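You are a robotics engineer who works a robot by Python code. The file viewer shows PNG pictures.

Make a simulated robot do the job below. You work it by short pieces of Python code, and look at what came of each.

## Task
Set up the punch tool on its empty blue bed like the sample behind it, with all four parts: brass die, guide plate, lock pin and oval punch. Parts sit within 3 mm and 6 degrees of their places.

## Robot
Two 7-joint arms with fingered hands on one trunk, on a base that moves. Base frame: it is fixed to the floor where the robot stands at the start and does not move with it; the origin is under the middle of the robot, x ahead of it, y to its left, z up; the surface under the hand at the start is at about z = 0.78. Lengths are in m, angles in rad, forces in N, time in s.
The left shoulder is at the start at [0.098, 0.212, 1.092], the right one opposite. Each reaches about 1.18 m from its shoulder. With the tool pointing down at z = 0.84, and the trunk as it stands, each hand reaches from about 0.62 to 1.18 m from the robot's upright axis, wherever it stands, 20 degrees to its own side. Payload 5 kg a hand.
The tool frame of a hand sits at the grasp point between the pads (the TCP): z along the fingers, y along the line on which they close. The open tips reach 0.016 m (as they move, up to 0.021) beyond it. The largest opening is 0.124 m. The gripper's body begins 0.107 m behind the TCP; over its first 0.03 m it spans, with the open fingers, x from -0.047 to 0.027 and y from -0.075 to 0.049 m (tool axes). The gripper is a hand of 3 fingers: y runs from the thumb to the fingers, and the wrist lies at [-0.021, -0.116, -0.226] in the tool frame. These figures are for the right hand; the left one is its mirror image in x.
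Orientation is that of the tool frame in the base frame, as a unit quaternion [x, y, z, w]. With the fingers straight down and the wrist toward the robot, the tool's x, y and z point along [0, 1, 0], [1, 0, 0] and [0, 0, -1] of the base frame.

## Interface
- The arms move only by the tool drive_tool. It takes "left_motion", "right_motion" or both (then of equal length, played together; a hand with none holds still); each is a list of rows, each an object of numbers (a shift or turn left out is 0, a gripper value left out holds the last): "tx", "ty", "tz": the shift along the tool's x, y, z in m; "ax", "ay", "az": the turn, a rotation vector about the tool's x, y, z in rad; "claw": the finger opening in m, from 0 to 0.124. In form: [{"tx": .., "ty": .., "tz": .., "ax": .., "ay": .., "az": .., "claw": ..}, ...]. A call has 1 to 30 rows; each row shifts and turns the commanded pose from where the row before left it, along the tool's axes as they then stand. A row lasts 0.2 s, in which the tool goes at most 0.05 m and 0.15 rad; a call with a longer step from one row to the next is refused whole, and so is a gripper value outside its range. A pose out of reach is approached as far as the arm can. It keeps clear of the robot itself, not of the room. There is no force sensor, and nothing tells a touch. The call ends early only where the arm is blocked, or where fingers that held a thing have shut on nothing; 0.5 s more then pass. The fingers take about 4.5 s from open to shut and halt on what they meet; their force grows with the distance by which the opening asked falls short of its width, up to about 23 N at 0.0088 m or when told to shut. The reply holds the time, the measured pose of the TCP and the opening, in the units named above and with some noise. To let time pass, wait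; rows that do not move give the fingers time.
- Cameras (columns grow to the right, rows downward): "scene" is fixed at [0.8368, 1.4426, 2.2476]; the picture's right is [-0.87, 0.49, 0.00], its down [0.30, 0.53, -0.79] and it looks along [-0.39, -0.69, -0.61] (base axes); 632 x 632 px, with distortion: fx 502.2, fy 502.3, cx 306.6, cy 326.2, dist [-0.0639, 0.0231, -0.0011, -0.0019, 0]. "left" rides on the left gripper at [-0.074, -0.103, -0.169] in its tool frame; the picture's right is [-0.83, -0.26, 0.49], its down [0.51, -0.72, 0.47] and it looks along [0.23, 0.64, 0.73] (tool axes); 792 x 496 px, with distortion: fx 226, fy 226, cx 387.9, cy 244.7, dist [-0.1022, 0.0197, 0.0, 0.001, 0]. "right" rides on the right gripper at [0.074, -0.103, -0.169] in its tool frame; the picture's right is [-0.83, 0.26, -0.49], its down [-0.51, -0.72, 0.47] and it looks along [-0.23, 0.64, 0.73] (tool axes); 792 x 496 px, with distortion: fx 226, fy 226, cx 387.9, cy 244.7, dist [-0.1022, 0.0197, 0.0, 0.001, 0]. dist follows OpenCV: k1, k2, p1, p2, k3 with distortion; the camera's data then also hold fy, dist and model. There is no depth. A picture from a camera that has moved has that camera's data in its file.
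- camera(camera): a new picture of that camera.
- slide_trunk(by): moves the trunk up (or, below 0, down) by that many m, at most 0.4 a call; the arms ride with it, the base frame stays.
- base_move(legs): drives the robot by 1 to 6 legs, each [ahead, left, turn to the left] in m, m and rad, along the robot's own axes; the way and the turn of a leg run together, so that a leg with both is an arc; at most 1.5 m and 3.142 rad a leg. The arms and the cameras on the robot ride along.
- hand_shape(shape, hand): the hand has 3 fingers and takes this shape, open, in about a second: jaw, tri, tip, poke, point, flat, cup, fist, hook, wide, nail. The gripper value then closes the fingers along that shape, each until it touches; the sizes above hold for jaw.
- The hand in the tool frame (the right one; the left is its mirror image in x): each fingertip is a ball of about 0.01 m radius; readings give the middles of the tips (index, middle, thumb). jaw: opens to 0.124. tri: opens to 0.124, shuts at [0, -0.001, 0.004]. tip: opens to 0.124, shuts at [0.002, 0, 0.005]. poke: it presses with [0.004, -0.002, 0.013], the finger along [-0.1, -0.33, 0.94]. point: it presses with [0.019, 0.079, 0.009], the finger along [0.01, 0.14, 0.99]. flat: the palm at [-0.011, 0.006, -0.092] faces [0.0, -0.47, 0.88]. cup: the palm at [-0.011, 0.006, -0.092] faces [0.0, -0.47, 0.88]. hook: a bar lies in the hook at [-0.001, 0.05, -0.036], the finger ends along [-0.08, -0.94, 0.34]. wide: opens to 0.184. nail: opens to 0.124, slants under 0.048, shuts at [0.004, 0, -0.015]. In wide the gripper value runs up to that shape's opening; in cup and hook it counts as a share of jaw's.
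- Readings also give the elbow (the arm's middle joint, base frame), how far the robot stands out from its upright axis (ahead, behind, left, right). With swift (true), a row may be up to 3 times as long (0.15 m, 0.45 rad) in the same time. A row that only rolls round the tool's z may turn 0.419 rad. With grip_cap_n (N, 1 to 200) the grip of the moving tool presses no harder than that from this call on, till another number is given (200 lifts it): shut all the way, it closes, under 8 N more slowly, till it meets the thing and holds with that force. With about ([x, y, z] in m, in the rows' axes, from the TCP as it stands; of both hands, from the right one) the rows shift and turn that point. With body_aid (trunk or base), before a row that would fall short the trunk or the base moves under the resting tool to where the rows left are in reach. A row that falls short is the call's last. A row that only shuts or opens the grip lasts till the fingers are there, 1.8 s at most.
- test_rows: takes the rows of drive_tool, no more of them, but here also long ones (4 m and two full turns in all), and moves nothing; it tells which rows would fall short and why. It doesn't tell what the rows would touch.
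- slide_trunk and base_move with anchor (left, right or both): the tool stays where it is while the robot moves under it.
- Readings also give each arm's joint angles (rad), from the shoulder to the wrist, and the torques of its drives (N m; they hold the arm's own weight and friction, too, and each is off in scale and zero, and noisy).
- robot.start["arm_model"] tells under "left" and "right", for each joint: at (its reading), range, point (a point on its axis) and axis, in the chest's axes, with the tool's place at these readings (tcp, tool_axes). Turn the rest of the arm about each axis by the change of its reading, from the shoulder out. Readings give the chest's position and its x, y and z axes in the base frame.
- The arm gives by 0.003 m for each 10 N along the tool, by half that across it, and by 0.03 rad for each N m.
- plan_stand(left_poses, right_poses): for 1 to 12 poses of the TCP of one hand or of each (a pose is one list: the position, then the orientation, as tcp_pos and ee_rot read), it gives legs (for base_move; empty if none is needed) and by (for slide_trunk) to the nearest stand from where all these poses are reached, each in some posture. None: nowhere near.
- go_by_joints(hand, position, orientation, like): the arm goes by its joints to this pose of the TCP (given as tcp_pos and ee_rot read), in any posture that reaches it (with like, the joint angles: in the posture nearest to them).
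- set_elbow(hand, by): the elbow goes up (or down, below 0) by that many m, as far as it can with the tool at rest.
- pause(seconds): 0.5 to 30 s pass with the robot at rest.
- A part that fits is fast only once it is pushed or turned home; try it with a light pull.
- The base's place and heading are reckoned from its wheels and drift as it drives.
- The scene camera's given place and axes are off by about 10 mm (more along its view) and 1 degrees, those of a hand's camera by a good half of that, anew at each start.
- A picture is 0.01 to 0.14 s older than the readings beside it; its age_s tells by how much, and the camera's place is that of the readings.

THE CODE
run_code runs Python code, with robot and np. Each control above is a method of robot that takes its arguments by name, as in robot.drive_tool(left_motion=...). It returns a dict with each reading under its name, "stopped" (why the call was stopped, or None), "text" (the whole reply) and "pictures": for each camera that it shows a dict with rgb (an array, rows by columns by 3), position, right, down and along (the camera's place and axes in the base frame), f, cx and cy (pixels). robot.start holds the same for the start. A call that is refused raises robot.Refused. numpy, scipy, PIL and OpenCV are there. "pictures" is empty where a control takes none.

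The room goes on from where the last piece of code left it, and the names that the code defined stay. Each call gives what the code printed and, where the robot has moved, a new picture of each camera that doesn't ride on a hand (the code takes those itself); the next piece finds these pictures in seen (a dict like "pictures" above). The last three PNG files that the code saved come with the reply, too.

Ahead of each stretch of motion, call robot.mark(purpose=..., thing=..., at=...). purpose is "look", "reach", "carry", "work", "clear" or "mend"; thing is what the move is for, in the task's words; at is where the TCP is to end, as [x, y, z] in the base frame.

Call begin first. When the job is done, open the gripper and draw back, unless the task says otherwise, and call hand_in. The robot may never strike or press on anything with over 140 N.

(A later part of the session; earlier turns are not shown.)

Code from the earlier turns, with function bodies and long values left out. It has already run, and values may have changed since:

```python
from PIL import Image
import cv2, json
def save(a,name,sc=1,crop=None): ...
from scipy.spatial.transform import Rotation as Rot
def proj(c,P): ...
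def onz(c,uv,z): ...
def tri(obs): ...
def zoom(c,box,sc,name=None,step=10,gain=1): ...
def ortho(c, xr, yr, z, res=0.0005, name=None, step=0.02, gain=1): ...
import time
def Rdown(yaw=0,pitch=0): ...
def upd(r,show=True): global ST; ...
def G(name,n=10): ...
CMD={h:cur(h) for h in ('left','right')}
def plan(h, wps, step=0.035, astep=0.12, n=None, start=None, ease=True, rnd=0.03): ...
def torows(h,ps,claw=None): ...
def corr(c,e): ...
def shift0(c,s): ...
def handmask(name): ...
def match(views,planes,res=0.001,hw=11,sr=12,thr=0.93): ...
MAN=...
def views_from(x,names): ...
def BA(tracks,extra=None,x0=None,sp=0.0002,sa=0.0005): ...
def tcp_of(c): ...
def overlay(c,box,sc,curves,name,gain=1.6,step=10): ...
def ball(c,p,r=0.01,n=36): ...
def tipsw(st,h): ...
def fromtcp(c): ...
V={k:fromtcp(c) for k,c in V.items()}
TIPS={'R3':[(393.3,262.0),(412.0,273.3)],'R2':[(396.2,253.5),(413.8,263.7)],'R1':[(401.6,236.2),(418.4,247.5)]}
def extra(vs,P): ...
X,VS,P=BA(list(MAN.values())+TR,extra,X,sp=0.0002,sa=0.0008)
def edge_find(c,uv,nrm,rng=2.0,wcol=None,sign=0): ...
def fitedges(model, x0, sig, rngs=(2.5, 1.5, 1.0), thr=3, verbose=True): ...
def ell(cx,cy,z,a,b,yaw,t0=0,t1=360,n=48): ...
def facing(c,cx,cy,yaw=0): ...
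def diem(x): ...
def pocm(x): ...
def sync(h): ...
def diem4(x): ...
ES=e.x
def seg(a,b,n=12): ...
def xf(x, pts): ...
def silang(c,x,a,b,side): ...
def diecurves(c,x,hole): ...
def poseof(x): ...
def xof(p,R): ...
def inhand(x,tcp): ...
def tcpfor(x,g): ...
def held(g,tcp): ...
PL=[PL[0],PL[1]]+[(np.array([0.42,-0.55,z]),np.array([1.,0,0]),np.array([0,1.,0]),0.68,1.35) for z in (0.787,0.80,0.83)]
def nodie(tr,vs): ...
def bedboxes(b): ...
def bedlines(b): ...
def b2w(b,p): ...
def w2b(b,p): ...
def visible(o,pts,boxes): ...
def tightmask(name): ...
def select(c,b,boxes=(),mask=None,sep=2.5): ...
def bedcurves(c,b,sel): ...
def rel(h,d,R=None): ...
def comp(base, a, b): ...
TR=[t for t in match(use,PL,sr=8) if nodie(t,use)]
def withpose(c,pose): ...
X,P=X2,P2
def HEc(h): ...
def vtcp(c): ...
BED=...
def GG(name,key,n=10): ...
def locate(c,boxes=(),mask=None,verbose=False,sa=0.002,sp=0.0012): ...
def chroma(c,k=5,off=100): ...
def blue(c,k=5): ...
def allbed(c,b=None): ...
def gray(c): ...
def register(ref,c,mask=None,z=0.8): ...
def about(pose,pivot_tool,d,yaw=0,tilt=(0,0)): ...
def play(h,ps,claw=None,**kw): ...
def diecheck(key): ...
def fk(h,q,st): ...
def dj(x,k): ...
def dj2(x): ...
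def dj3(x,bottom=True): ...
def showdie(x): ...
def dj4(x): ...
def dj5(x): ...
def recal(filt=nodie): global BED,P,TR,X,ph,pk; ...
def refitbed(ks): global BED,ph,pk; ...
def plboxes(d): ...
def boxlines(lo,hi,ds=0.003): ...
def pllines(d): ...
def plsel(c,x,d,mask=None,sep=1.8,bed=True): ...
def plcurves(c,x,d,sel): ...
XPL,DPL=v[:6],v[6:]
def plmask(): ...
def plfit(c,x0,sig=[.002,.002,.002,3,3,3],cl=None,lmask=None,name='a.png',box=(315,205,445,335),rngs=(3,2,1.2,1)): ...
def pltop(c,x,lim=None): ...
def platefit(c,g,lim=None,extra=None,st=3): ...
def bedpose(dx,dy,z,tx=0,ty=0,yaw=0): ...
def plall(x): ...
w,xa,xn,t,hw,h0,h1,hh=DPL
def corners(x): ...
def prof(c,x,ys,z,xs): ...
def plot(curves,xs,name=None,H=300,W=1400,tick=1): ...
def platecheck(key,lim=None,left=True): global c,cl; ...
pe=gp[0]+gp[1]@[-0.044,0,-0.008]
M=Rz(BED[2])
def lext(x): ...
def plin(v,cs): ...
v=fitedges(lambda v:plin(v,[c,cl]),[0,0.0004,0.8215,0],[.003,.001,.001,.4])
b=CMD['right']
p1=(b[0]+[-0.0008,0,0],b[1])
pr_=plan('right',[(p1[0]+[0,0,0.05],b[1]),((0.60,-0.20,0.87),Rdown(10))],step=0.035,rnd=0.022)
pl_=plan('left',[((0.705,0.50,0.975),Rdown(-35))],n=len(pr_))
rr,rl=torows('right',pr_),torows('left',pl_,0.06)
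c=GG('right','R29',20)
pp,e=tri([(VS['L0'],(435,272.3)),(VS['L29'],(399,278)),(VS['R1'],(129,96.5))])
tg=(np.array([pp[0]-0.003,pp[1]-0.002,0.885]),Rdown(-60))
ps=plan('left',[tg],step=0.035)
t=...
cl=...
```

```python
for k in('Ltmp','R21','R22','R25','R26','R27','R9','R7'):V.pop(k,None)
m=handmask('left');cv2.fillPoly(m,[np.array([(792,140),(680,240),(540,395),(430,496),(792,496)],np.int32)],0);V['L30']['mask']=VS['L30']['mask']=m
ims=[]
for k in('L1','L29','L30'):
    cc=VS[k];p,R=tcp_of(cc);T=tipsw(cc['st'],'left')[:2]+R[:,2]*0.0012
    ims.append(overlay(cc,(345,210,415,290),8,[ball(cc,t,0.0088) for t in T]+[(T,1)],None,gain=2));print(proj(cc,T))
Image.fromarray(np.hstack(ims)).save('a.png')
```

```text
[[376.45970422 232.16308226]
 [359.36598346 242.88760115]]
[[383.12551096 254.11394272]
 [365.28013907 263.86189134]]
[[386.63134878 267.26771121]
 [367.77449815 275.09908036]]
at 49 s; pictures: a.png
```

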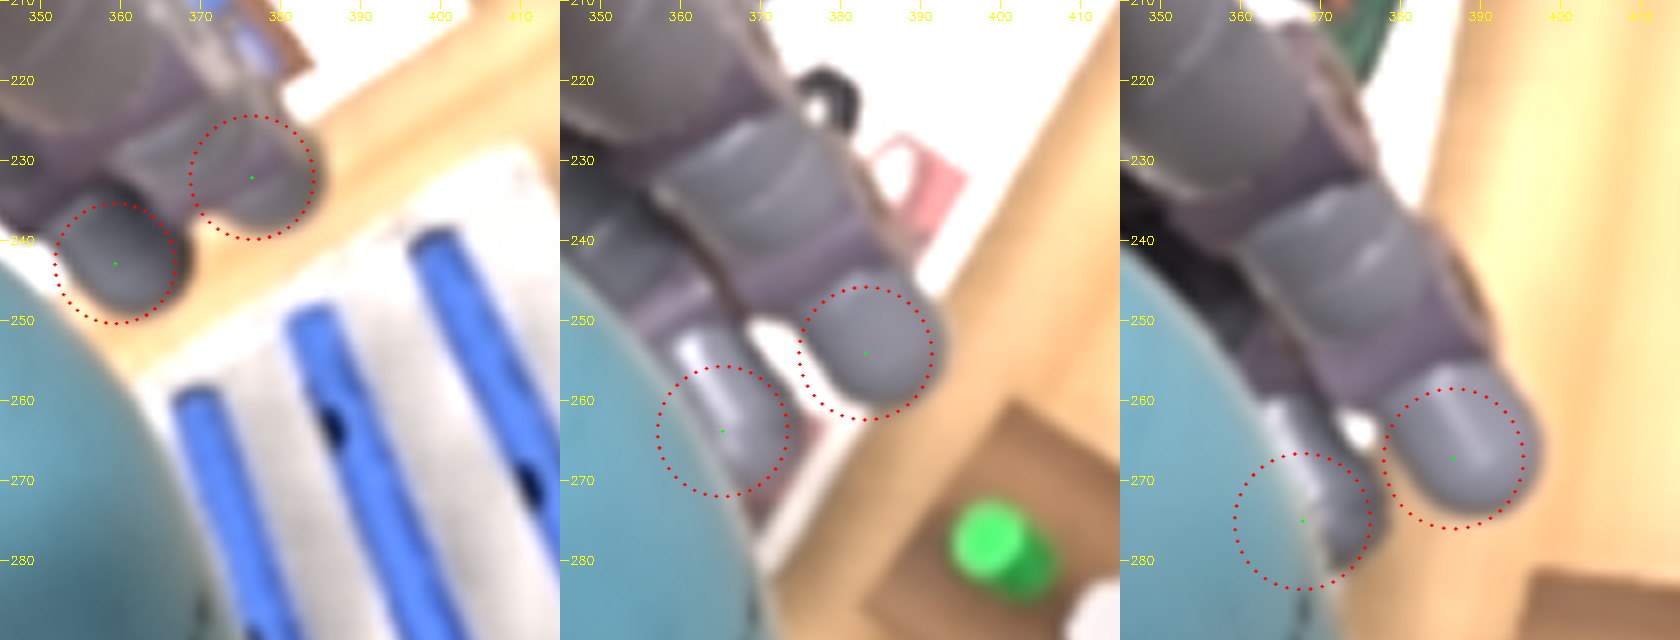

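```python
TIPS.update(L1=[(378.3,231.8),(361.5,242.7)],L29=[(385.0,253.0),(366.3,262.8)],L30=[(389.3,265.9),(370.0,273.3)])
V['LOFF']=dict(V['L1'])
def views_from(x,names):
    out={};j=names.index('LOFF');lo=x[15+6*j:21+6*j]
    for i,k in enumerate(names):
        c=V[k];e=x[:6] if c['name']=='right' else x[6:12]
        c=corr(c,e+x[15+6*i:21+6*i])
        if c['name']=='left':c['position']=c['position']+2*lo[3:]
        if k in('L0','R0'):c=shift0(c,x[12:15])
        out[k]=c
    out['LOFF']['off']=2*lo[3:];out['LOFF']['x']=x
    return out
def extra(vs,P):
    r=[];x=vs['LOFF']['x']
    for k,uv in TIPS.items():
        c=corr(V[k],x[:6] if k[0]=='R' else x[6:12]);p,R=tcp_of(c);T=tipsw(c['st'],c['name'])[:2]+R[:,2]*0.0012
        r+=list(((proj(c,T)-uv)/1.0).ravel())
    r+=list((P[:8,2]-P[:8,2].mean())/0.0007)
    return r
def static(tr,vs):
    k=list(tr)[0]
    for z in(0.78,0.81):
        p=onz(vs[k],tr[k],z)
        if 0.70<p[0]<0.81 and -0.07<p[1]<0.07:return False
        if 0.42<p[0]<0.57 and -0.21<p[1]<-0.07 and any(int(k[1:])>20 for k in tr):return False
    return True
def recal():
    global X,P,TR,LOFF
    use={k:VS[k] for k in V if k not in('S1','LOFF')}
    TR=[t for t in match(use,PL,sr=8) if static(t,use)];print(len(TR))
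    X,VS2,P=BA(list(MAN.values())+TR,extra,X[:15],sp=0.0006,sa=0.002);VS.update(VS2);LOFF=VS['LOFF']['off'];print('LOFF',LOFF)
t0=time.time();recal();print(time.time()-t0)
refitbed(['R0','R1','R2','R3','R4','R5','R8','R16','R18','R19','R20','L1'])
def cyl(c,x,r,z0,z1,top=True,bot=True,wt=None,sides=(1,-1),n=24):
    # outline of a cylinder (pose x) between local heights z0<z1
    a,b=silang(c,x,r,r,-1),silang(c,x,r,r,1);out=[];ex=() if wt is None else (wt,)
    if top:out.append((c,xf(x,ell(0,0,z1,r,r,0,*((0,360) if top=='full' else (b+5,a+355)),n)))+ex)
    if bot:out.append((c,xf(x,ell(0,0,z0,r,r,0,a+5,b-5,n)))+ex)
    for s in sides:
        t=np.radians(b if s>0 else a);h=z1-z0
        out.append((c,xf(x,seg((r*np.cos(t),r*np.sin(t),z0+.1*h),(r*np.cos(t),r*np.sin(t),z1-.1*h),8)))+ex)
    return out
def wm(c,m): d=dict(c);d['mask']=m;return d
m30=np.ones((496,792),np.uint8);cv2.fillPoly(m30,[np.array([(380,290),(402,294),(408,306),(408,316),(400,330),(380,330)],np.int32)],0)
GW=(-1,1,0)
def pinm(v): return sum([cyl(cc,np.r_[v[:3],0,0,0],v[3],-v[4],0,wt=GW) for cc in(VS['L0'],VS['L1'],VS['L29'],wm(VS['L30'],m30),VS['R1'])],[])
vp=fitedges(pinm,[*pp,0.0075,0.017],[.003,.003,.003,.002,.004],rngs=(3,2,1.2,1))
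pu,e=tri([(VS['L0'],(440.3,289.6)),(VS['L30'],(441.8,307)),(VS['L29'],(416,289.5)),(VS['R1'],(95,93))]);print(pu,e)
YW=(0,1,-1)
def punm(v): return sum([cyl(cc,np.r_[v[:3],0,0,0],v[3],-v[4],0,bot=False,wt=(-.3,0,1),sides=())+cyl(cc,np.r_[v[:3],0,0,0],v[5],-v[6],-v[4],top=False,wt=YW) for cc in(VS['L0'],VS['L1'],VS['L29'],VS['L30'],VS['R1'])],[])
vu=fitedges(punm,[*pu,0.0105,0.02,0.013,0.033],[.003,.003,.003,.002,.002,.002,.004],rngs=(3,2,1.2,1))
ims=[]
for k in('L29','L30','R1'):
    u=proj(VS[k],(vp[:3]+vu[:3])/2-[0,0,.01]).astype(int)
    ims.append(overlay(VS[k],(u[0]-38,u[1]-30,u[0]+38,u[1]+30),7.5,[m[1] for m in pinm(vp)+punm(vu) if m[0]['rgb'] is VS[k]['rgb']],None,1.6))
Image.fromarray(np.hstack(ims)).save('a.png')
overlay(VS['R29'],(30,110,300,300),5.5,allbed(VS['R29'])+[(a,1) for a in plall(bedpose(0.0007,0.0004,BED[11]+0.009))],'b.png',1.7);
```

```text
340
right deg [-0.45  0.01  0.13] [0.08 0.07 0.08] mm [-2.3 -3.2 -4.5] [0.5 0.5 1.2]
left deg [-1.02  0.13 -0.37] [0.1  0.11 0.1 ] mm [-2.1  0.4 -7. ] [0.6 0.6 1.3]
stand0 [-0.00353625  0.0021064   0.0007016 ]
L0 36 med 0.16 [-0.84  1.63  0.23 -0.11  0.13 -0.51]
R0 128 med 0.08 [-1.26  2.07  0.16 -0.06 -0.09  0.46]
L1 48 med 0.19 [-0.83  0.3  -0.62  0.31 -0.59  0.57]
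R1 207 med 0.11 [-1.11  0.98 -1.11  0.1  -0.44  0.99]
R2 176 med 0.14 [-1.91  0.14  0.91  0.21 -0.13 -0.03]
R3 92 med 0.09 [-2.87 -3.66 -1.    1.06 -0.07 -0.55]
R4 85 med 0.08 [-3.19  0.55  2.    0.53 -1.15 -0.17]
R5 81 med 0.1 [-4.53  2.24  3.57  0.29 -0.31  0.51]
R8 191 med 0.1 [ 1.53 -0.04  0.56 -0.21  0.78  0.5 ]
R16 231 med 0.07 [ 3.85  0.57 -1.36 -0.7   0.17  0.64]
R18 179 med 0.1 [-2.03 -1.65  2.06 -0.01 -0.7  -0.09]
R19 199 med 0.12 [ 2.98  2.   -0.69 -1.08 -0.37 -1.03]
R20 104 med 0.06 [-0.16 -0.09 -2.02 -0.65 -0.23 -0.2 ]
R23 101 med 0.06 [ 2.92  0.31 -0.22  0.15  0.13 -0.44]
R24 131 med 0.04 [-0.71 -1.56 -0.6   0.19  0.34  0.77]
R28 143 med 0.05 [ 4.63 -1.57 -1.29 -0.18  1.99 -1.48]
R29 81 med 0.09 [ 1.99 -0.66 -0.84  0.15 -0.23  0.04]
L29 39 med 0.09 [-1.03  1.9   1.82  0.35  0.57  0.06]
L30 17 med 0.49 [ 1.27 -2.93 -1.91 -0.3  -0.02 -0.26]
LOFF [ 0.00026297  0.0002197  -0.00025642]
42.308311462402344
n 2246 of 2461 med 0.19 
 x [0.6198, 0.0246, 2.6289, 0.055, 0.0464, 0.0359, 0.035, -0.04, -0.115, 0.7809, 0.8001, 0.8144, 0.821, 0.8307, 0.0361] 
 sd [0.0, 0.0, 0.0142, 0.0, 0.0, 0.0, 0.0, 0.0001, 0.0, 0.0002, 0.0001, 0.0001, 0.0, 0.0, 0.0]
n 295 of 320 med 0.19 
 x [0.7924, 0.4755, 0.8339, 0.0072, 0.018] 
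 sd [0.0001, 0.0001, 0.0002, 0.0001, 0.0003]
[0.7451431  0.47967695 0.84723569] [array([-0.1,  0.4]), array([ 0.3, -0.3]), array([-0.6, -0.4]), array([0.2, 0.3])]
n 314 of 320 med 0.2 
 x [0.7458, 0.4796, 0.8477, 0.0106, 0.02, 0.0133, 0.0301] 
 sd [0.0001, 0.0001, 0.0002, 0.0001, 0.002, 0.0001, 0.0003]
at 49 s; pictures: a.png, b.png
```

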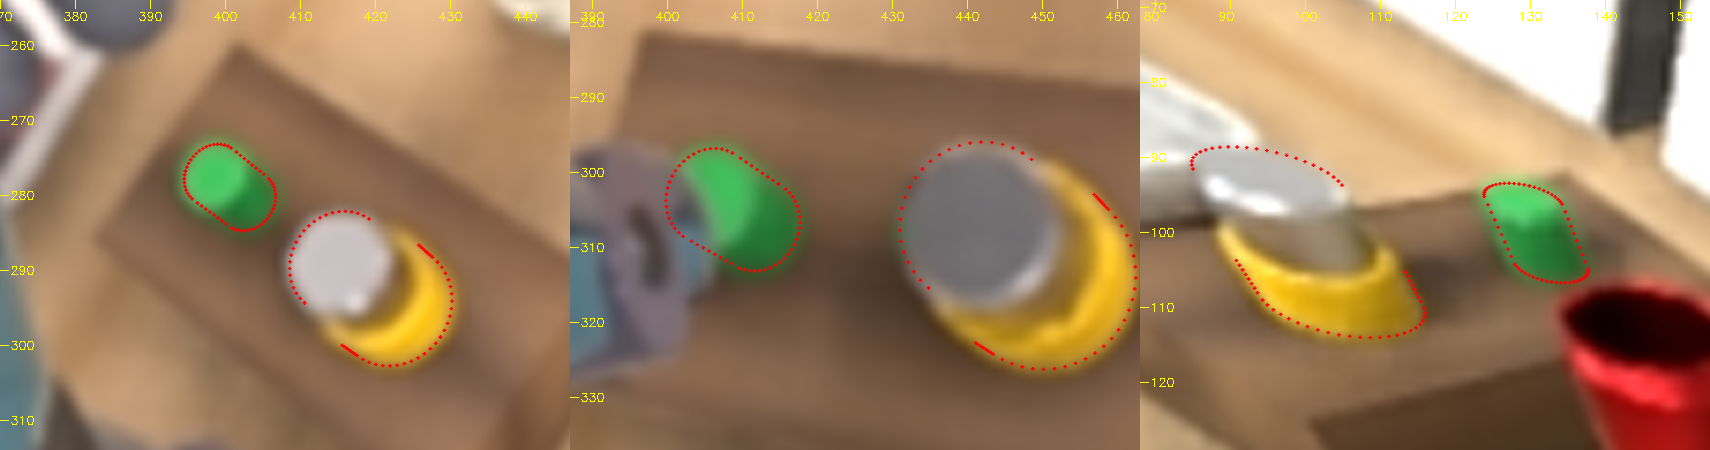

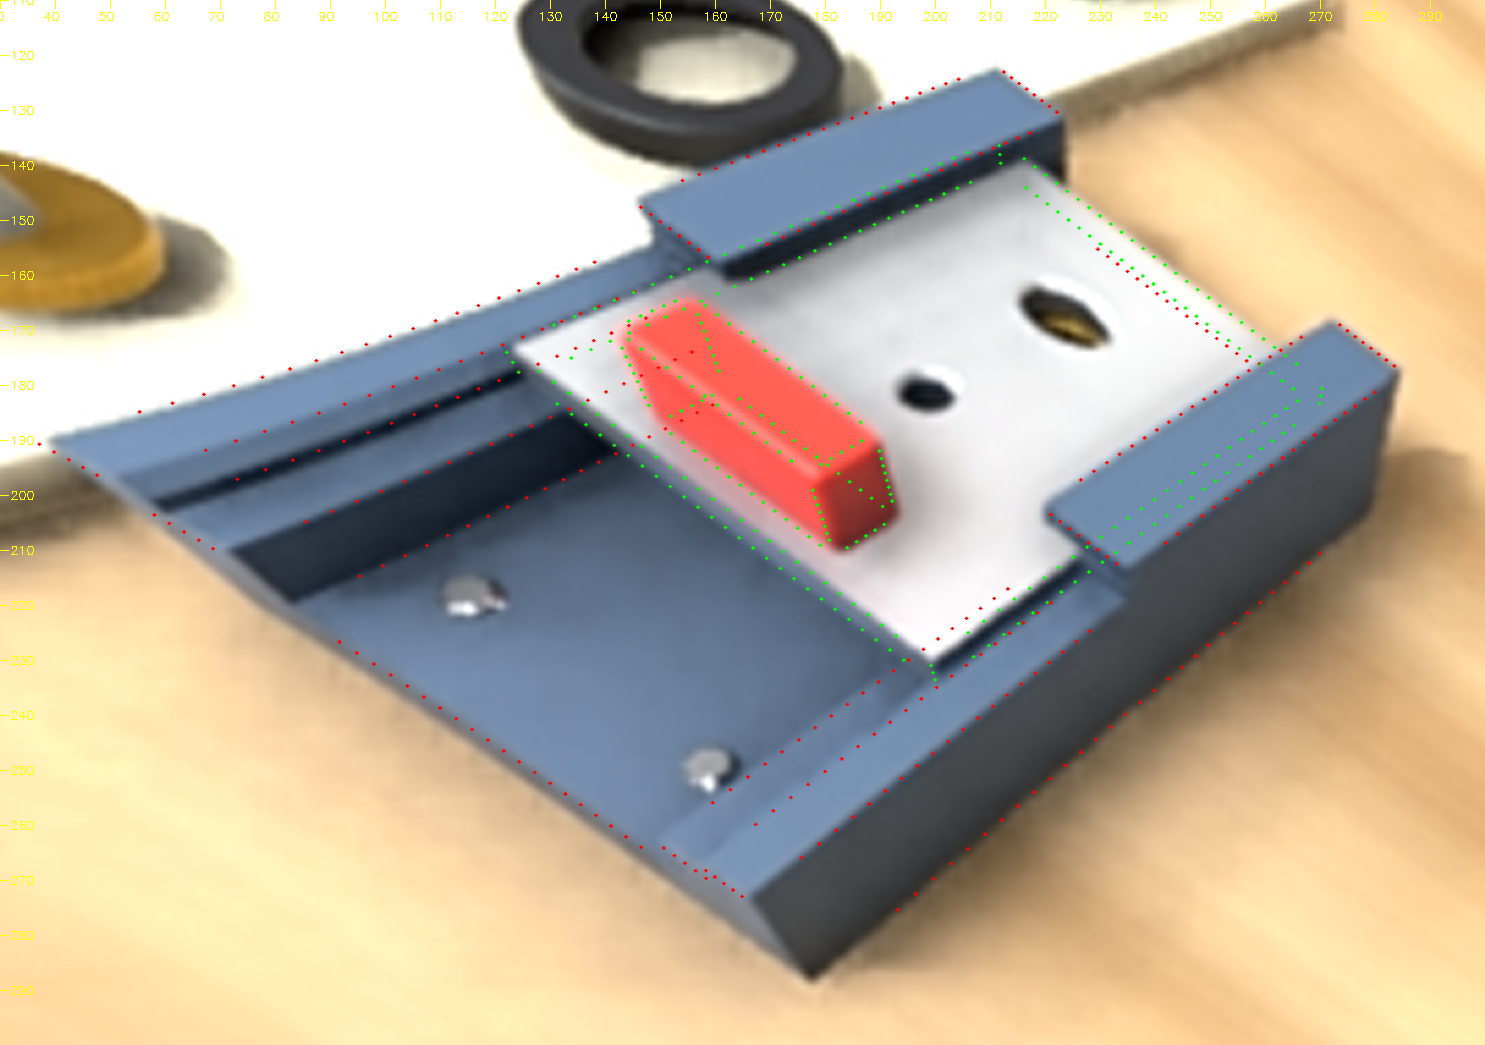

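```python
pv_,Rv=vtcp(VS['L30']);print('visual-cmd',pv_-CMD['left'][0])
cn=wm(corr(V['L30'],X[6:12]),m30)
v2=fitedges(lambda v:cyl(cn,np.r_[v[:3],0,0,0],vp[3],-vp[4],0,wt=GW),vp[:3],[.003,.003,.0002])
Ry=Rdown(-60);pg=np.array([(v2[0]+vp[0])/2,(v2[1]+vp[1])/2,0.8335])-Ry@[0.0035,0.0025,0];print(pg)
robot.mark(purpose='reach',thing='lock pin',at=list(map(float,pg)))
r=play('left',plan('left',[(pg+[0,0,0.03],Ry),(pg,Ry)],step=0.016))
cl=GG('left','L31',20)
overlay(cl,(350,240,460,340),9,[m[1] for m in cyl(cl,np.r_[vp[:3],0,0,0],vp[3],-vp[4],0,top='full')],'a.png',1.7);
```

```text
visual-cmd [0.00084937 0.00022868 0.00045271]
n 39 of 64 med 0.19 
 x [0.7912, 0.4757, 0.8339] 
 sd [0.0002, 0.0001, 0.0002]
[0.78750157 0.47603262 0.8335    ]
stopped None t 50.1 cmd [0.7875 0.476  0.8335] read-cmd mm [-0.6 -1.6  0.4] w 0.0325 [[-0.0082, 0.0247, 0.0052], [0.0144, 0.024, 0.0039], [-0.0002, -0.027, 0.0037]] [67.64, 3.91, 7.51, 12.87, 1.68, 0.25, -0.04]
at 50 s; pictures: scene, a.png
```

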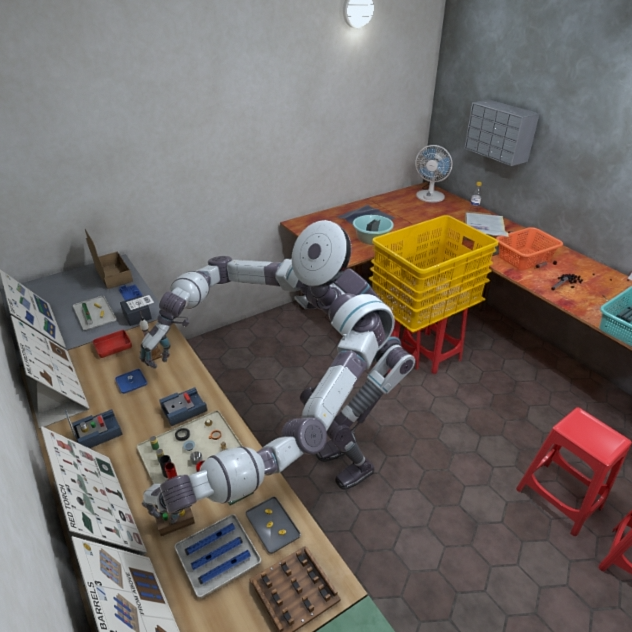

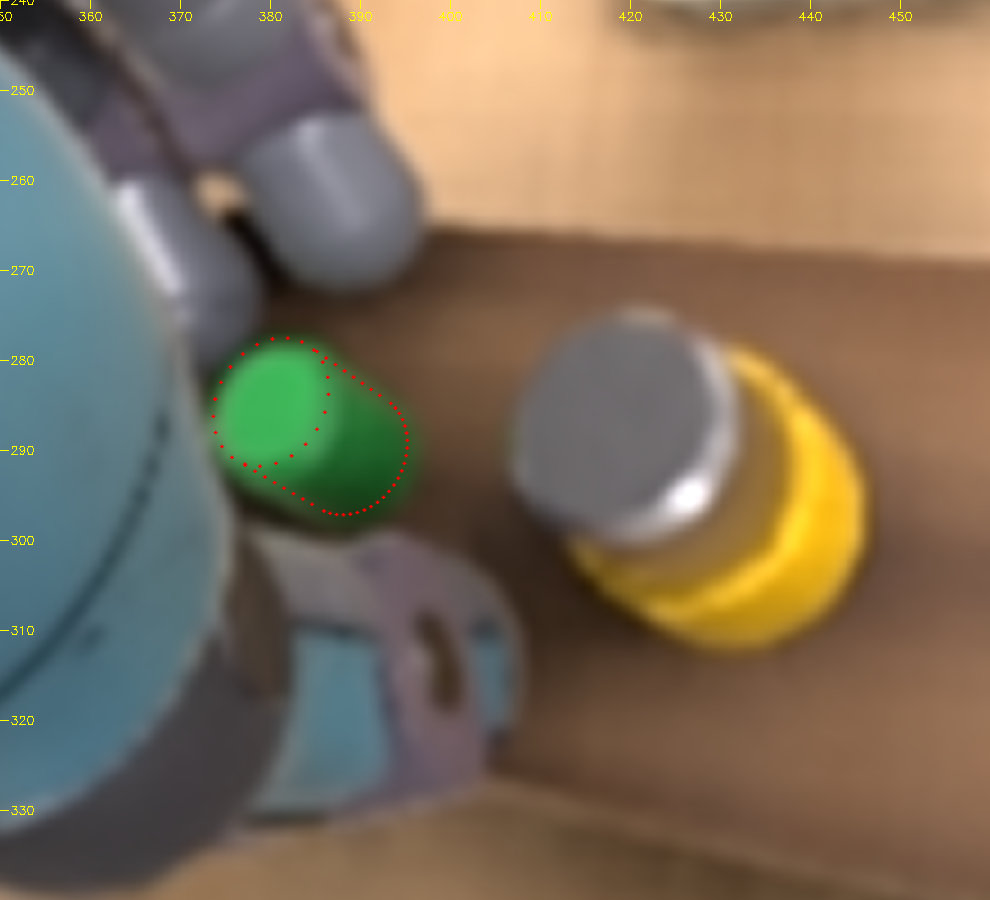

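```python
v3=fitedges(lambda v:cyl(cl,np.r_[v[:3],0,0,0],v[3],-v[4],0,wt=GW,top='full'),vp,[.003,.003,.0002,.001,.002])
p,R=CMD['left'];q=R.T@(v3[:3]-p);print('pin in tool',q)
d=R@np.array([q[0]-0.0035,q[1]-0.002,0]);p1=(p+d,R)
r=play('left',[p1,p1],claw=[0.028,0.0],grip_cap_n=8)
cl=GG('left','L32',15)
im1=overlay(cl,(355,250,430,325),10,[m[1] for m in cyl(cl,np.r_[v3[:3],0,0,0],v3[3],-v3[4],0,top='full')],'a.png',1.7)
```

```text
n 61 of 64 med 0.16 
 x [0.7914, 0.4764, 0.8339, 0.0075, 0.0174] 
 sd [0.0002, 0.0001, 0.0002, 0.0001, 0.0004]
pin in tool [ 0.00352675  0.00161859 -0.00035642]
stopped None t 52.5 cmd [0.7873 0.4764 0.8335] read-cmd mm [-0.4 -0.6  0.7] w 0.0068 [[-0.0079, 0.01, 0.0042], [0.0146, 0.0147, 0.0047], [-0.0002, -0.0145, 0.0037]] [67.75, 5.28, 7.79, 13.2, 1.59, 0.24, -0.04]
at 53 s; pictures: scene, a.png
```

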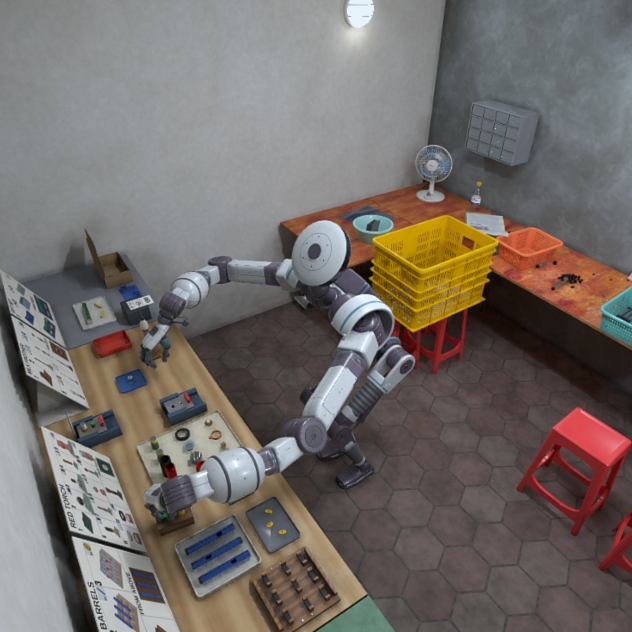

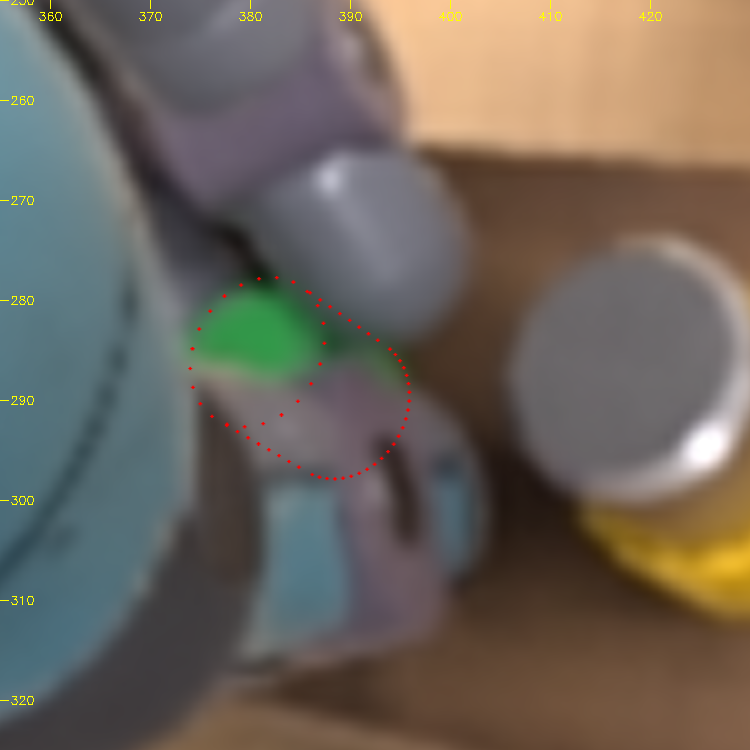

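```python
gpin=inhand(np.r_[v3[:3],0,0,0],CMD['left'])
robot.mark(purpose='carry',thing='lock pin',at=[0.585,0.025,0.842])
r=play('left',plan('left',[rel('left',[0,0,0.055])],step=0.011))
cl=GG('left','L33',20);Sx=corr(G('scene',20),ES)
xh=held(gpin,CMD['left'])
def pinshape(c,x,L=0.034,rs=0.004): return [m[1] for m in cyl(c,x,0.0075,-0.018,0)+cyl(c,x,rs,-0.018-L,-0.018,top=False,n=8)]
u=proj(Sx,xh[:3]).astype(int)
Image.fromarray(np.hstack([overlay(cl,(355,250,430,325),10,pinshape(cl,xh),None,1.7),overlay(Sx,(u[0]-25,u[1]-20,u[0]+25,u[1]+30),15,[],None,1.7)])).save('a.png')
```

```text
stopped None t 54.4 cmd [0.7873 0.4764 0.8885] read-cmd mm [ 0.5 -0.5  0.1] w 0.0063 [[-0.0091, 0.0089, 0.0038], [0.0159, 0.0129, 0.0049], [-0.0002, -0.0145, 0.0037]] [67.6, 4.02, 7.84, 12.7, 1.66, 0.24, -0.03]
at 54 s; pictures: scene, a.png
```

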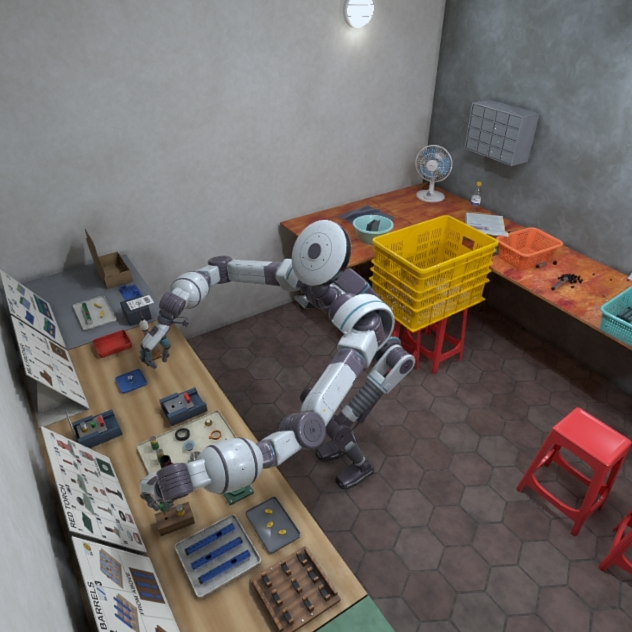

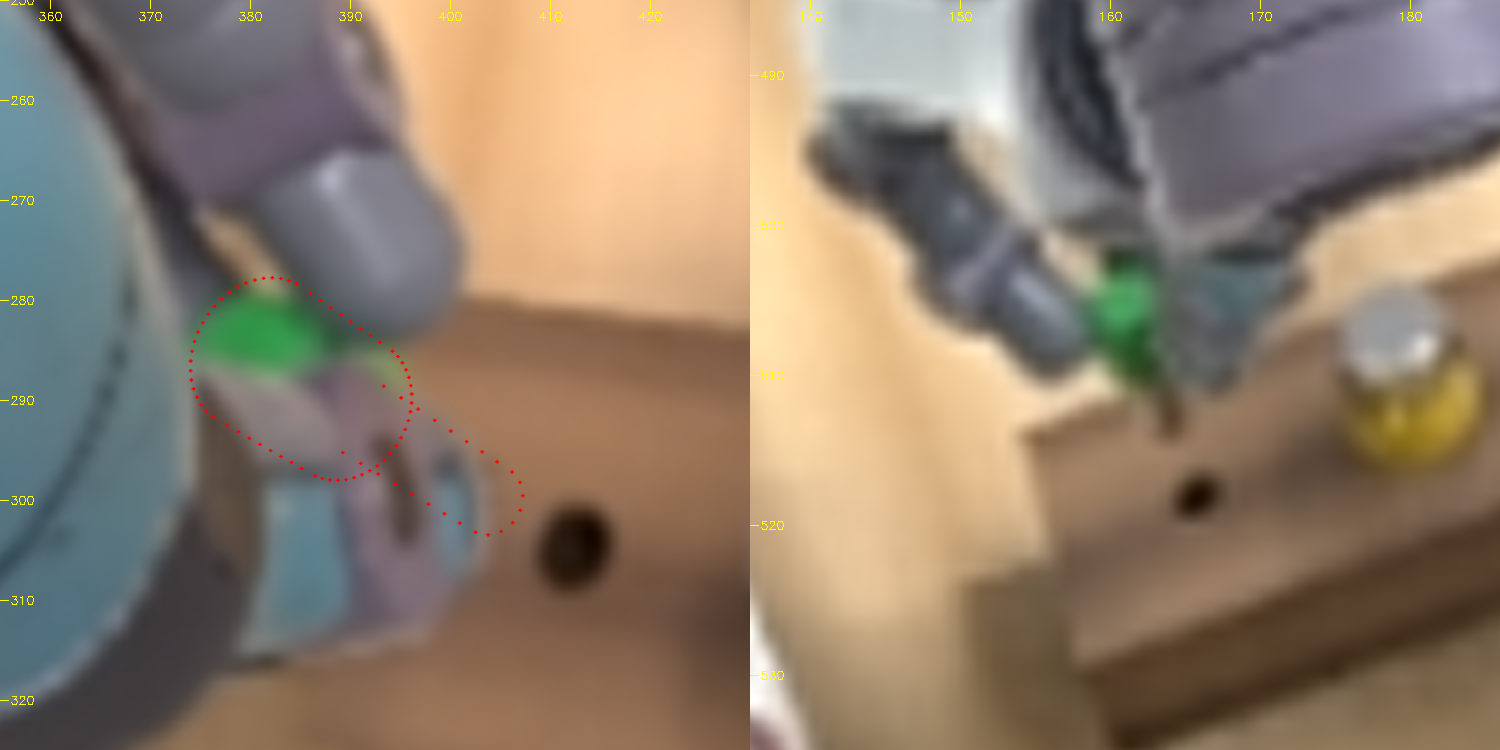

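```python
ZP=BED[11]+0.0088
hp=b2w(BED,[-0.0318,0.0004,ZP]);Ry=Rdown(-80);tg=(hp+[0,0,0.064]-Ry@gpin[0],Ry);print(tg[0])
ps=plan('left',[((0.765,0.47,0.945),Rdown(-62)),((0.66,0.38,0.975),Rdown(-68)),(tg[0]+[0.005,0.03,0.045],Ry),tg],step=0.042,rnd=0.04)
print(robot.test_rows(left_motion=torows('left',ps))['text'])
robot.mark(purpose='carry',thing='lock pin',at=list(map(float,tg[0]-[0,0,0.044])))
r=play('left',ps)
cl=GG('left','L34',25);c=GG('right','R34',25)
save(c['rgb'],'r.png',2);save(cl['rgb'],'l.png',2)
xh=held(gpin,CMD['left'])
Image.fromarray(np.hstack([overlay(cl,(365,260,440,335),10,pinshape(cl,xh),None,1.7),overlay(c,(150,120,240,195),10,pinshape(c,xh),None,1.7)])).save('a.png')
```

```text
[0.58427014 0.0249217  0.88688826]
every row is in reach
left fingertips at the last pose, as now bent (base frame): [[0.579, 0.014, 0.884], [0.603, 0.014, 0.883], [0.582, 0.038, 0.885]]
stopped None t 58.2 cmd [0.5843 0.0249 0.8869] read-cmd mm [ 2.7 -1.6  2.2] w 0.0053 [[-0.0092, 0.0078, 0.0044], [0.0153, 0.0143, 0.0056], [-0.0007, -0.0127, 0.0031]] [60.94, -0.93, 11.28, 8.85, 1.15, 0.86, -0.1]
at 58 s; pictures: scene, r.png, l.png, a.png
```

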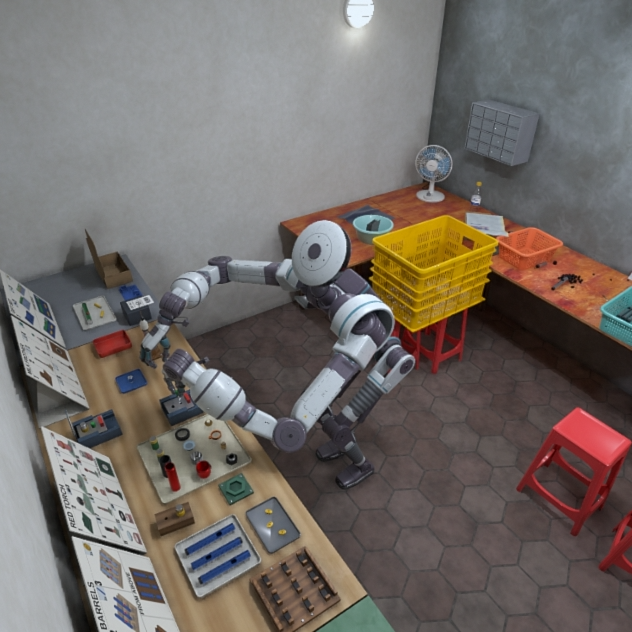

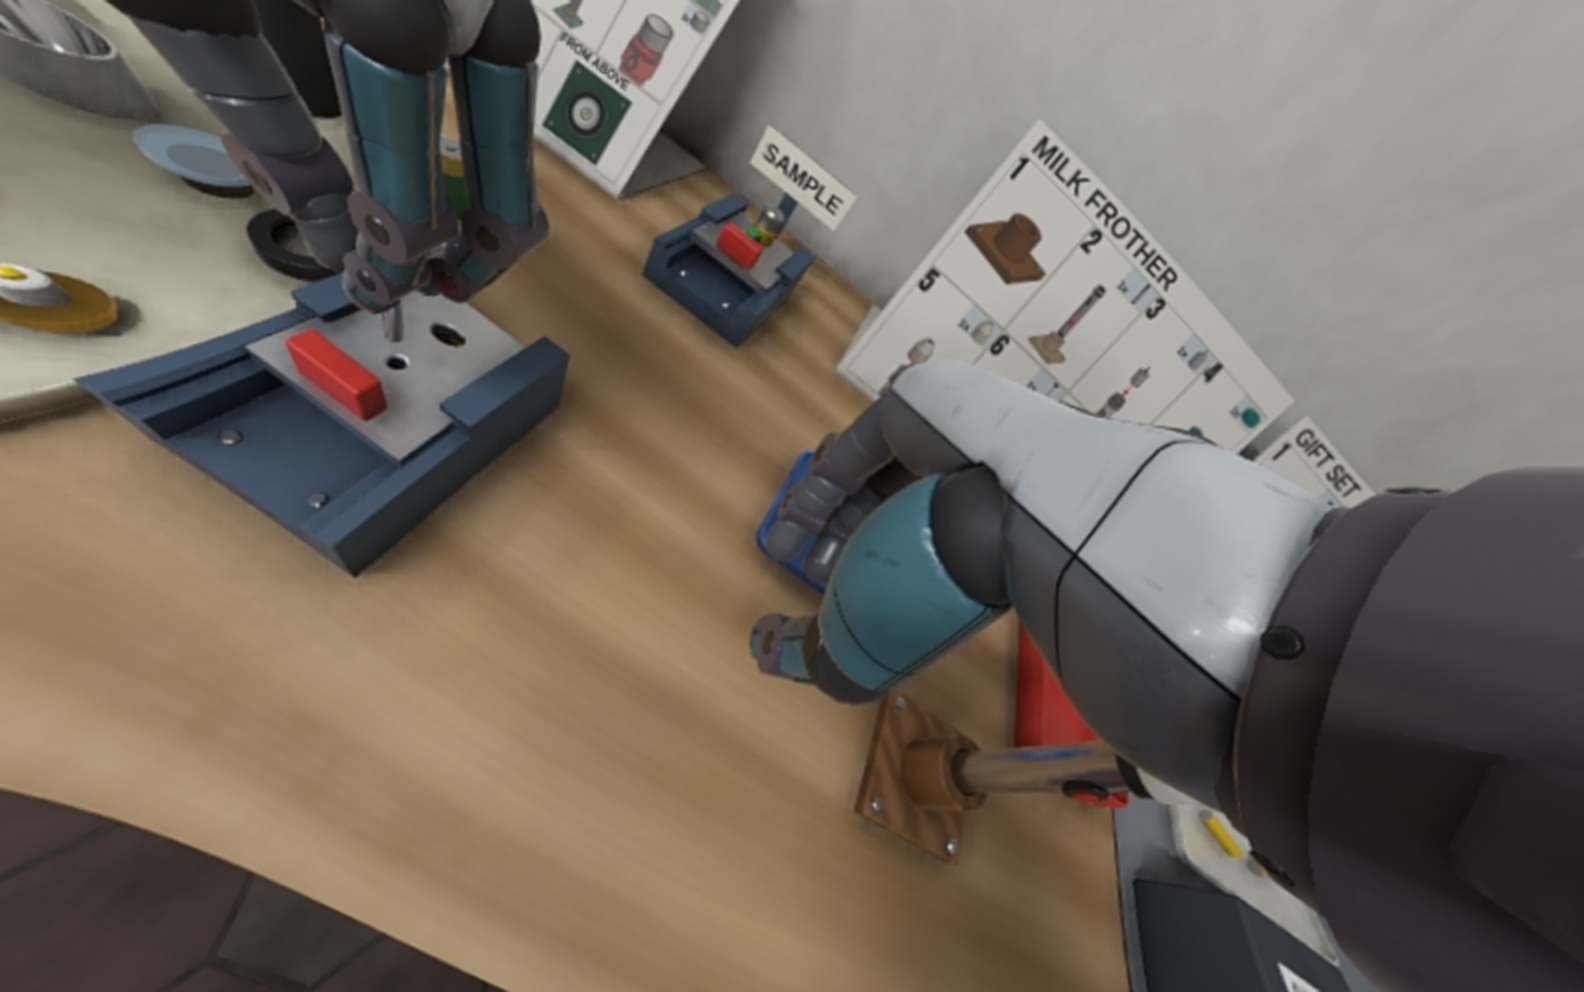

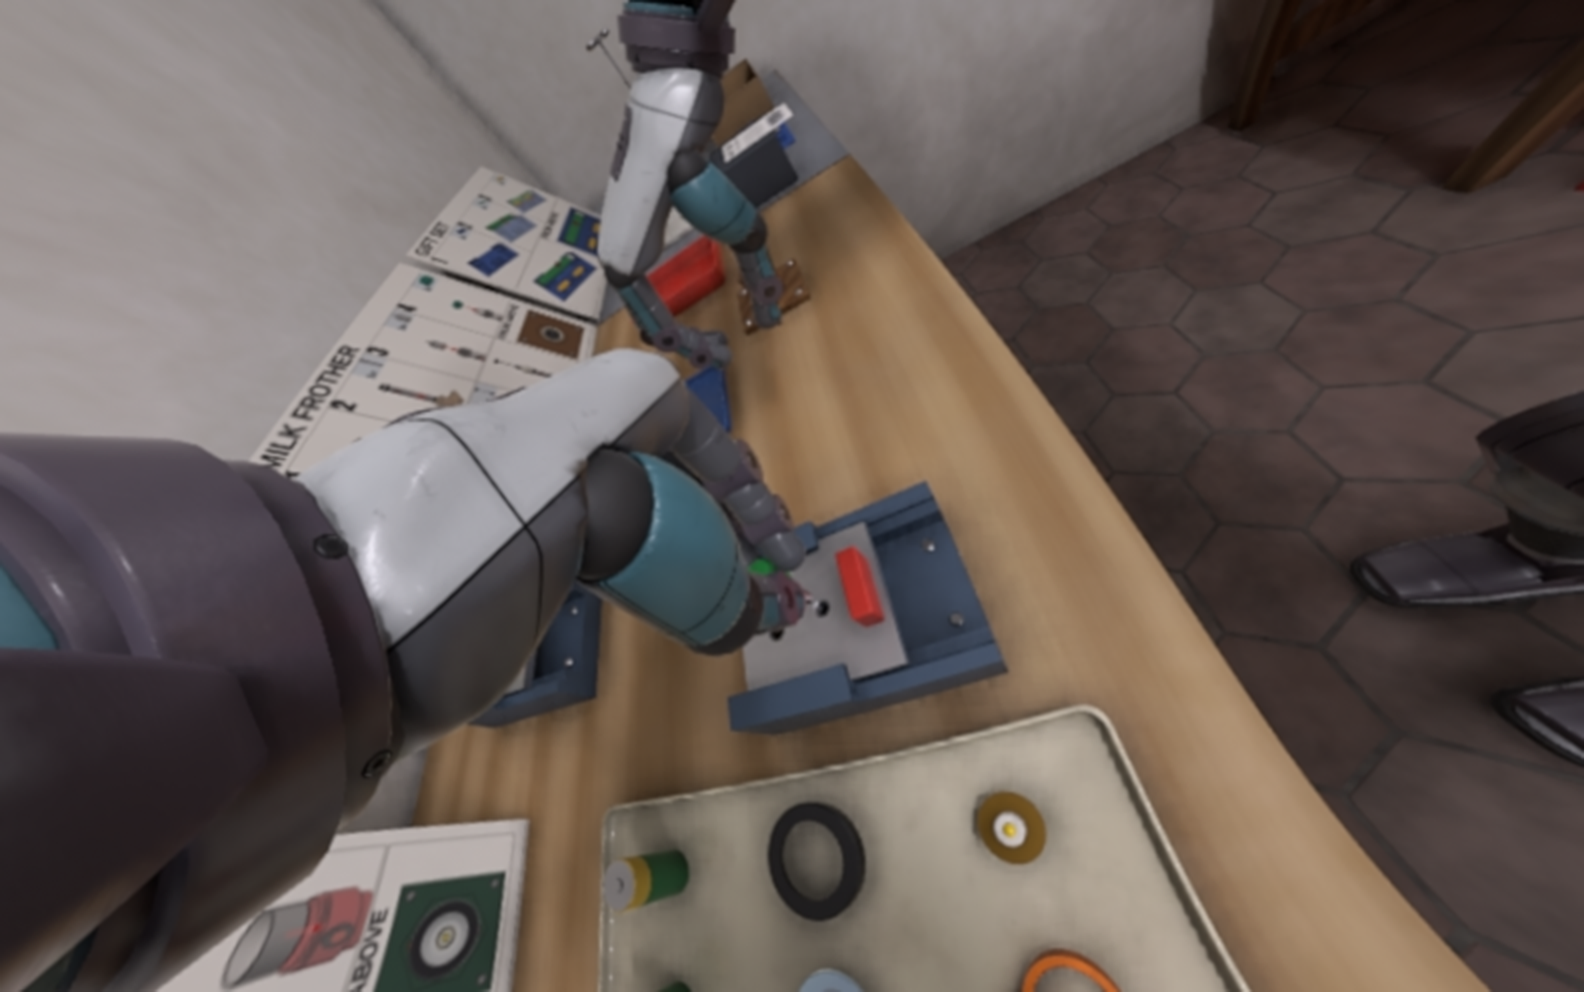

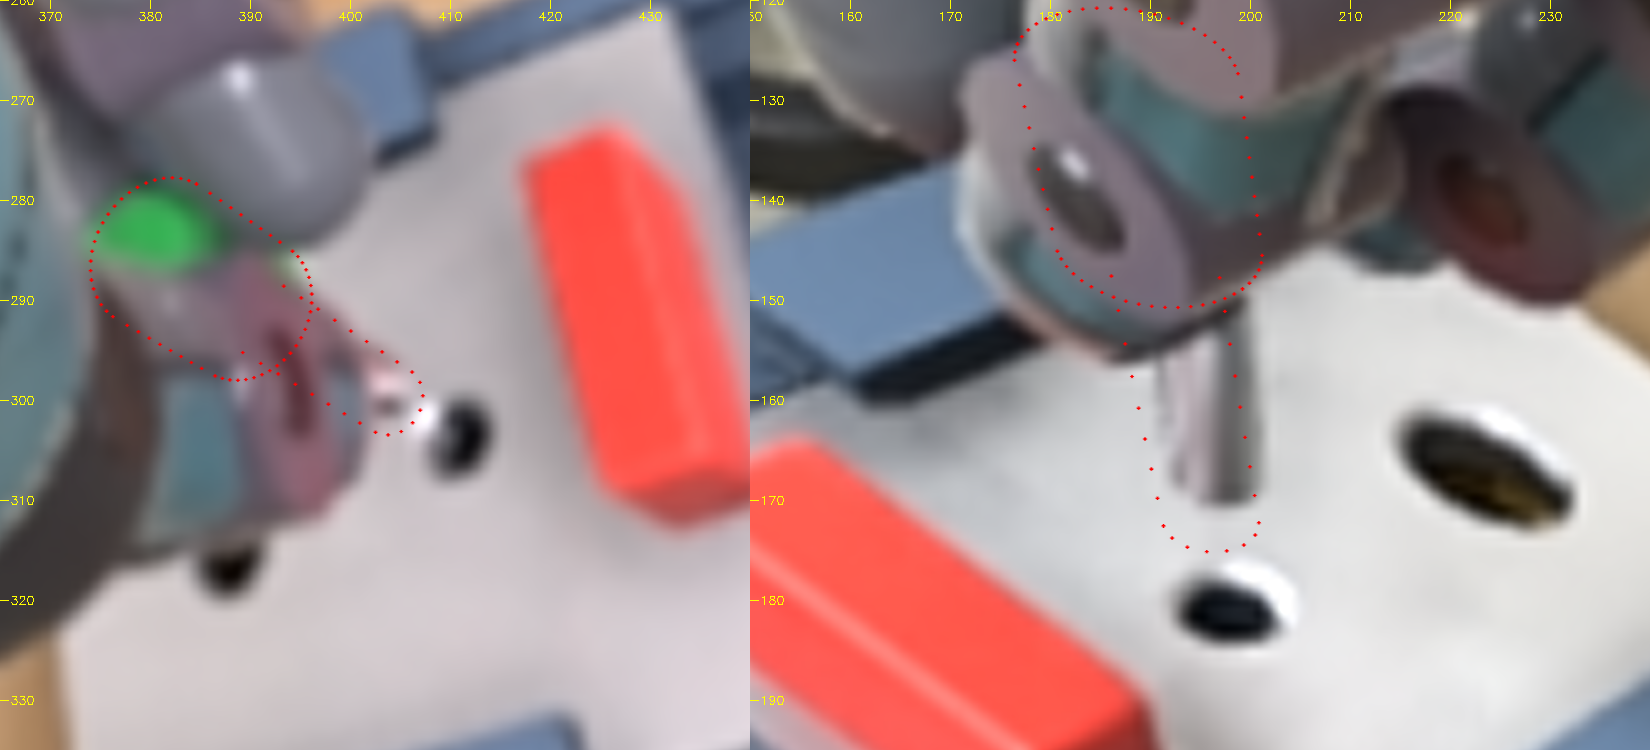

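```python
PBOX=[((-0.072,-0.0445,BED[11]),(0.026,0.0445,ZP)),((-0.067,-0.02,ZP),(-0.054,0.02,ZP+0.023))]
c29=locate(VS['R29'],PBOX,verbose=True)
def plmodel(c,x,m=None):
    s=plsel(c,x,DPL,m,sep=1.5)
    for i in(0,2,4,6):s[i][:]=False
    return s
x0=bedpose(0.0007,0.0004,ZP);s29=plmodel(c29,x0)
cl=VS['L34']=locate(VS['L34'],PBOX,verbose=True,sa=0.004,sp=0.002);s34=plmodel(cl,x0)
v=fitedges(lambda v:plcurves(c29,bedpose(*v[:3],0,0,v[3]),DPL,s29)+plcurves(cl,bedpose(*v[:3],0,0,v[3]),DPL,s34),[0.0007,0.0004,ZP,0],[.002,.001,.002,.5]);print(v*1e3)
XIN=bedpose(*v[:3],0,0,v[3]);ZP=XIN[2]
def locate2(c,m=None,sa=0.003,sp=0.0015):
    m=tightmask(c['name']) if m is None else m
    sel=select(c,BED,PBOX,m);sel[11][:]=False;sel[23][:]=False;s=plmodel(c,XIN,m)
    e=fitedges(lambda e:bedcurves(corr(c,e),BED,sel)+plcurves(corr(c,e),XIN,DPL,s),np.zeros(6),[sa]*3+[sp]*3,rngs=(2.5,1.5,1,1),verbose=False)
    c2=corr(c,e);p,R=vtcp(c2);q,Rq=CMD[c['name']];print(c['name'],'visual tcp',np.round(p,4),'-cmd mm',np.round((p-q)*1e3,1),'mrad',np.round(Rot.from_matrix(R@Rq.T).as_rotvec()*1e3,1));return c2
c29=locate2(c29)
mR=tightmask('right');cv2.fillPoly(mR,[np.array([(60,0),(285,0),(280,135),(240,160),(170,162),(110,80)],np.int32)],0)
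def rightview(key,n=25,m=None):
    cc=GG('right',key,n);V.pop(key);o=dict(c29);o['rgb']=cc['rgb'];VS[key]=locate2(o,mR if m is None else m);return VS[key]
c=rightview('R34');cl=VS['L34']=locate2(cl)
HP=xf(XIN,[[-0.0325,0,0]])[0];HO=xf(XIN,[[-0.0005,0,0]])[0]
def holes(): return [(ell(*HP,0.0052,0.0052,0,n=24),1),(ell(*HO,0.0107,0.0069,XIN[5],n=32),1)]
def shank(c,x,r,L): # x: pose of the tip's centre
    return cyl(c,x,r,0.0,L,top=False,bot=True,n=10)
def tipfit(x0,cs,L=0.013,sig=[.002,.002,.003,2,2,.001],r=0.0039):
    v=fitedges(lambda v:sum([shank(cc,np.r_[v[:5],0],v[5],L if cc['name']=='right' else 0.003) for cc in cs],[]),np.r_[x0[:5],r],sig,rngs=(1.5,1,1));return v
xh=held(gpin,vtcp(cl));print('head top by left',np.round((xh[:3]-HP)*1e3,1),xh[3:5])
tp,e=tri([(c,(196.8,167.2)),(cl,(402.5,298.2))]);print('tip',np.round((tp-HP)*1e3,1),e)
def both(curvesl,curvesr,name='a.png',bl=(390,285,425,320),br=(178,148,218,188),gain=1.6):
    Image.fromarray(np.hstack([overlay(cl,bl,800/(bl[3]-bl[1]),curvesl+holes(),None,gain,5)[:799],overlay(c,br,800/(br[3]-br[1]),curvesr+holes(),None,gain,5)[:799]])).save(name)
xt_=np.r_[tp,0,0,0];both([m[1] for m in shank(cl,xt_,.0039,.012)],[m[1] for m in shank(c,xt_,.0039,.014)])
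Image.fromarray(np.hstack([ortho(cc,(HP[0]-0.012,HP[0]+0.045),(HP[1]-0.018,HP[1]+0.018),ZP,0.00008,None,0.005,1.5) for cc in(c29,c,cl)])).save('b.png');print(HP,HO)
```

```text
n 274 of 287 med 0.12 
 x [0.0018, -0.0045, 0.0017, 0.0007, 0.0009, 0.0011] 
 sd [0.0009, 0.0011, 0.0009, 0.0003, 0.0003, 0.0003]
visual tcp [ 0.6008 -0.1998  0.869 ] -cmd mm [ 0.8  0.2 -1. ] mrad [5.3 0.2 3.6]
n 197 of 218 med 0.11 
 x [0.0015, -0.0032, 0.0012, -0.0017, -0.0009, -0.0001] 
 sd [0.0015, 0.0026, 0.0014, 0.0008, 0.0004, 0.0002]
visual tcp [0.5859 0.0237 0.8887] -cmd mm [ 1.6 -1.2  1.8] mrad [-2.  -3.1 -0.2]
n 239 of 258 med 0.2 
 x [0.001, 0.0001, 0.8227, 0.0278] 
 sd [0.0, 0.0001, 0.0001, 0.0969]
[9.97772571e-01 1.30472554e-01 8.22658548e+02 2.77762270e+01]
right visual tcp [ 0.6013 -0.1998  0.8686] -cmd mm [ 1.3  0.2 -1.4] mrad [6.4 1.9 5.1]
right visual tcp [ 0.6016 -0.1999  0.8683] -cmd mm [ 1.6  0.1 -1.7] mrad [5.7 0.6 5.9]
left visual tcp [0.586  0.0236 0.8885] -cmd mm [ 1.7 -1.3  1.7] mrad [-1.8 -2.1 -0.6]
head top by left [ 1.4 -1.  66.3] [-0.10298246 -0.11765283]
tip [ 0.5 -1.3 20. ] [array([ 0.1, -0. ]), array([ 0.1, -0. ])]
[0.58837481 0.02328853 0.82265855] [0.62034041 0.0247718  0.82265855]
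at 58 s; pictures: a.png, b.png
```

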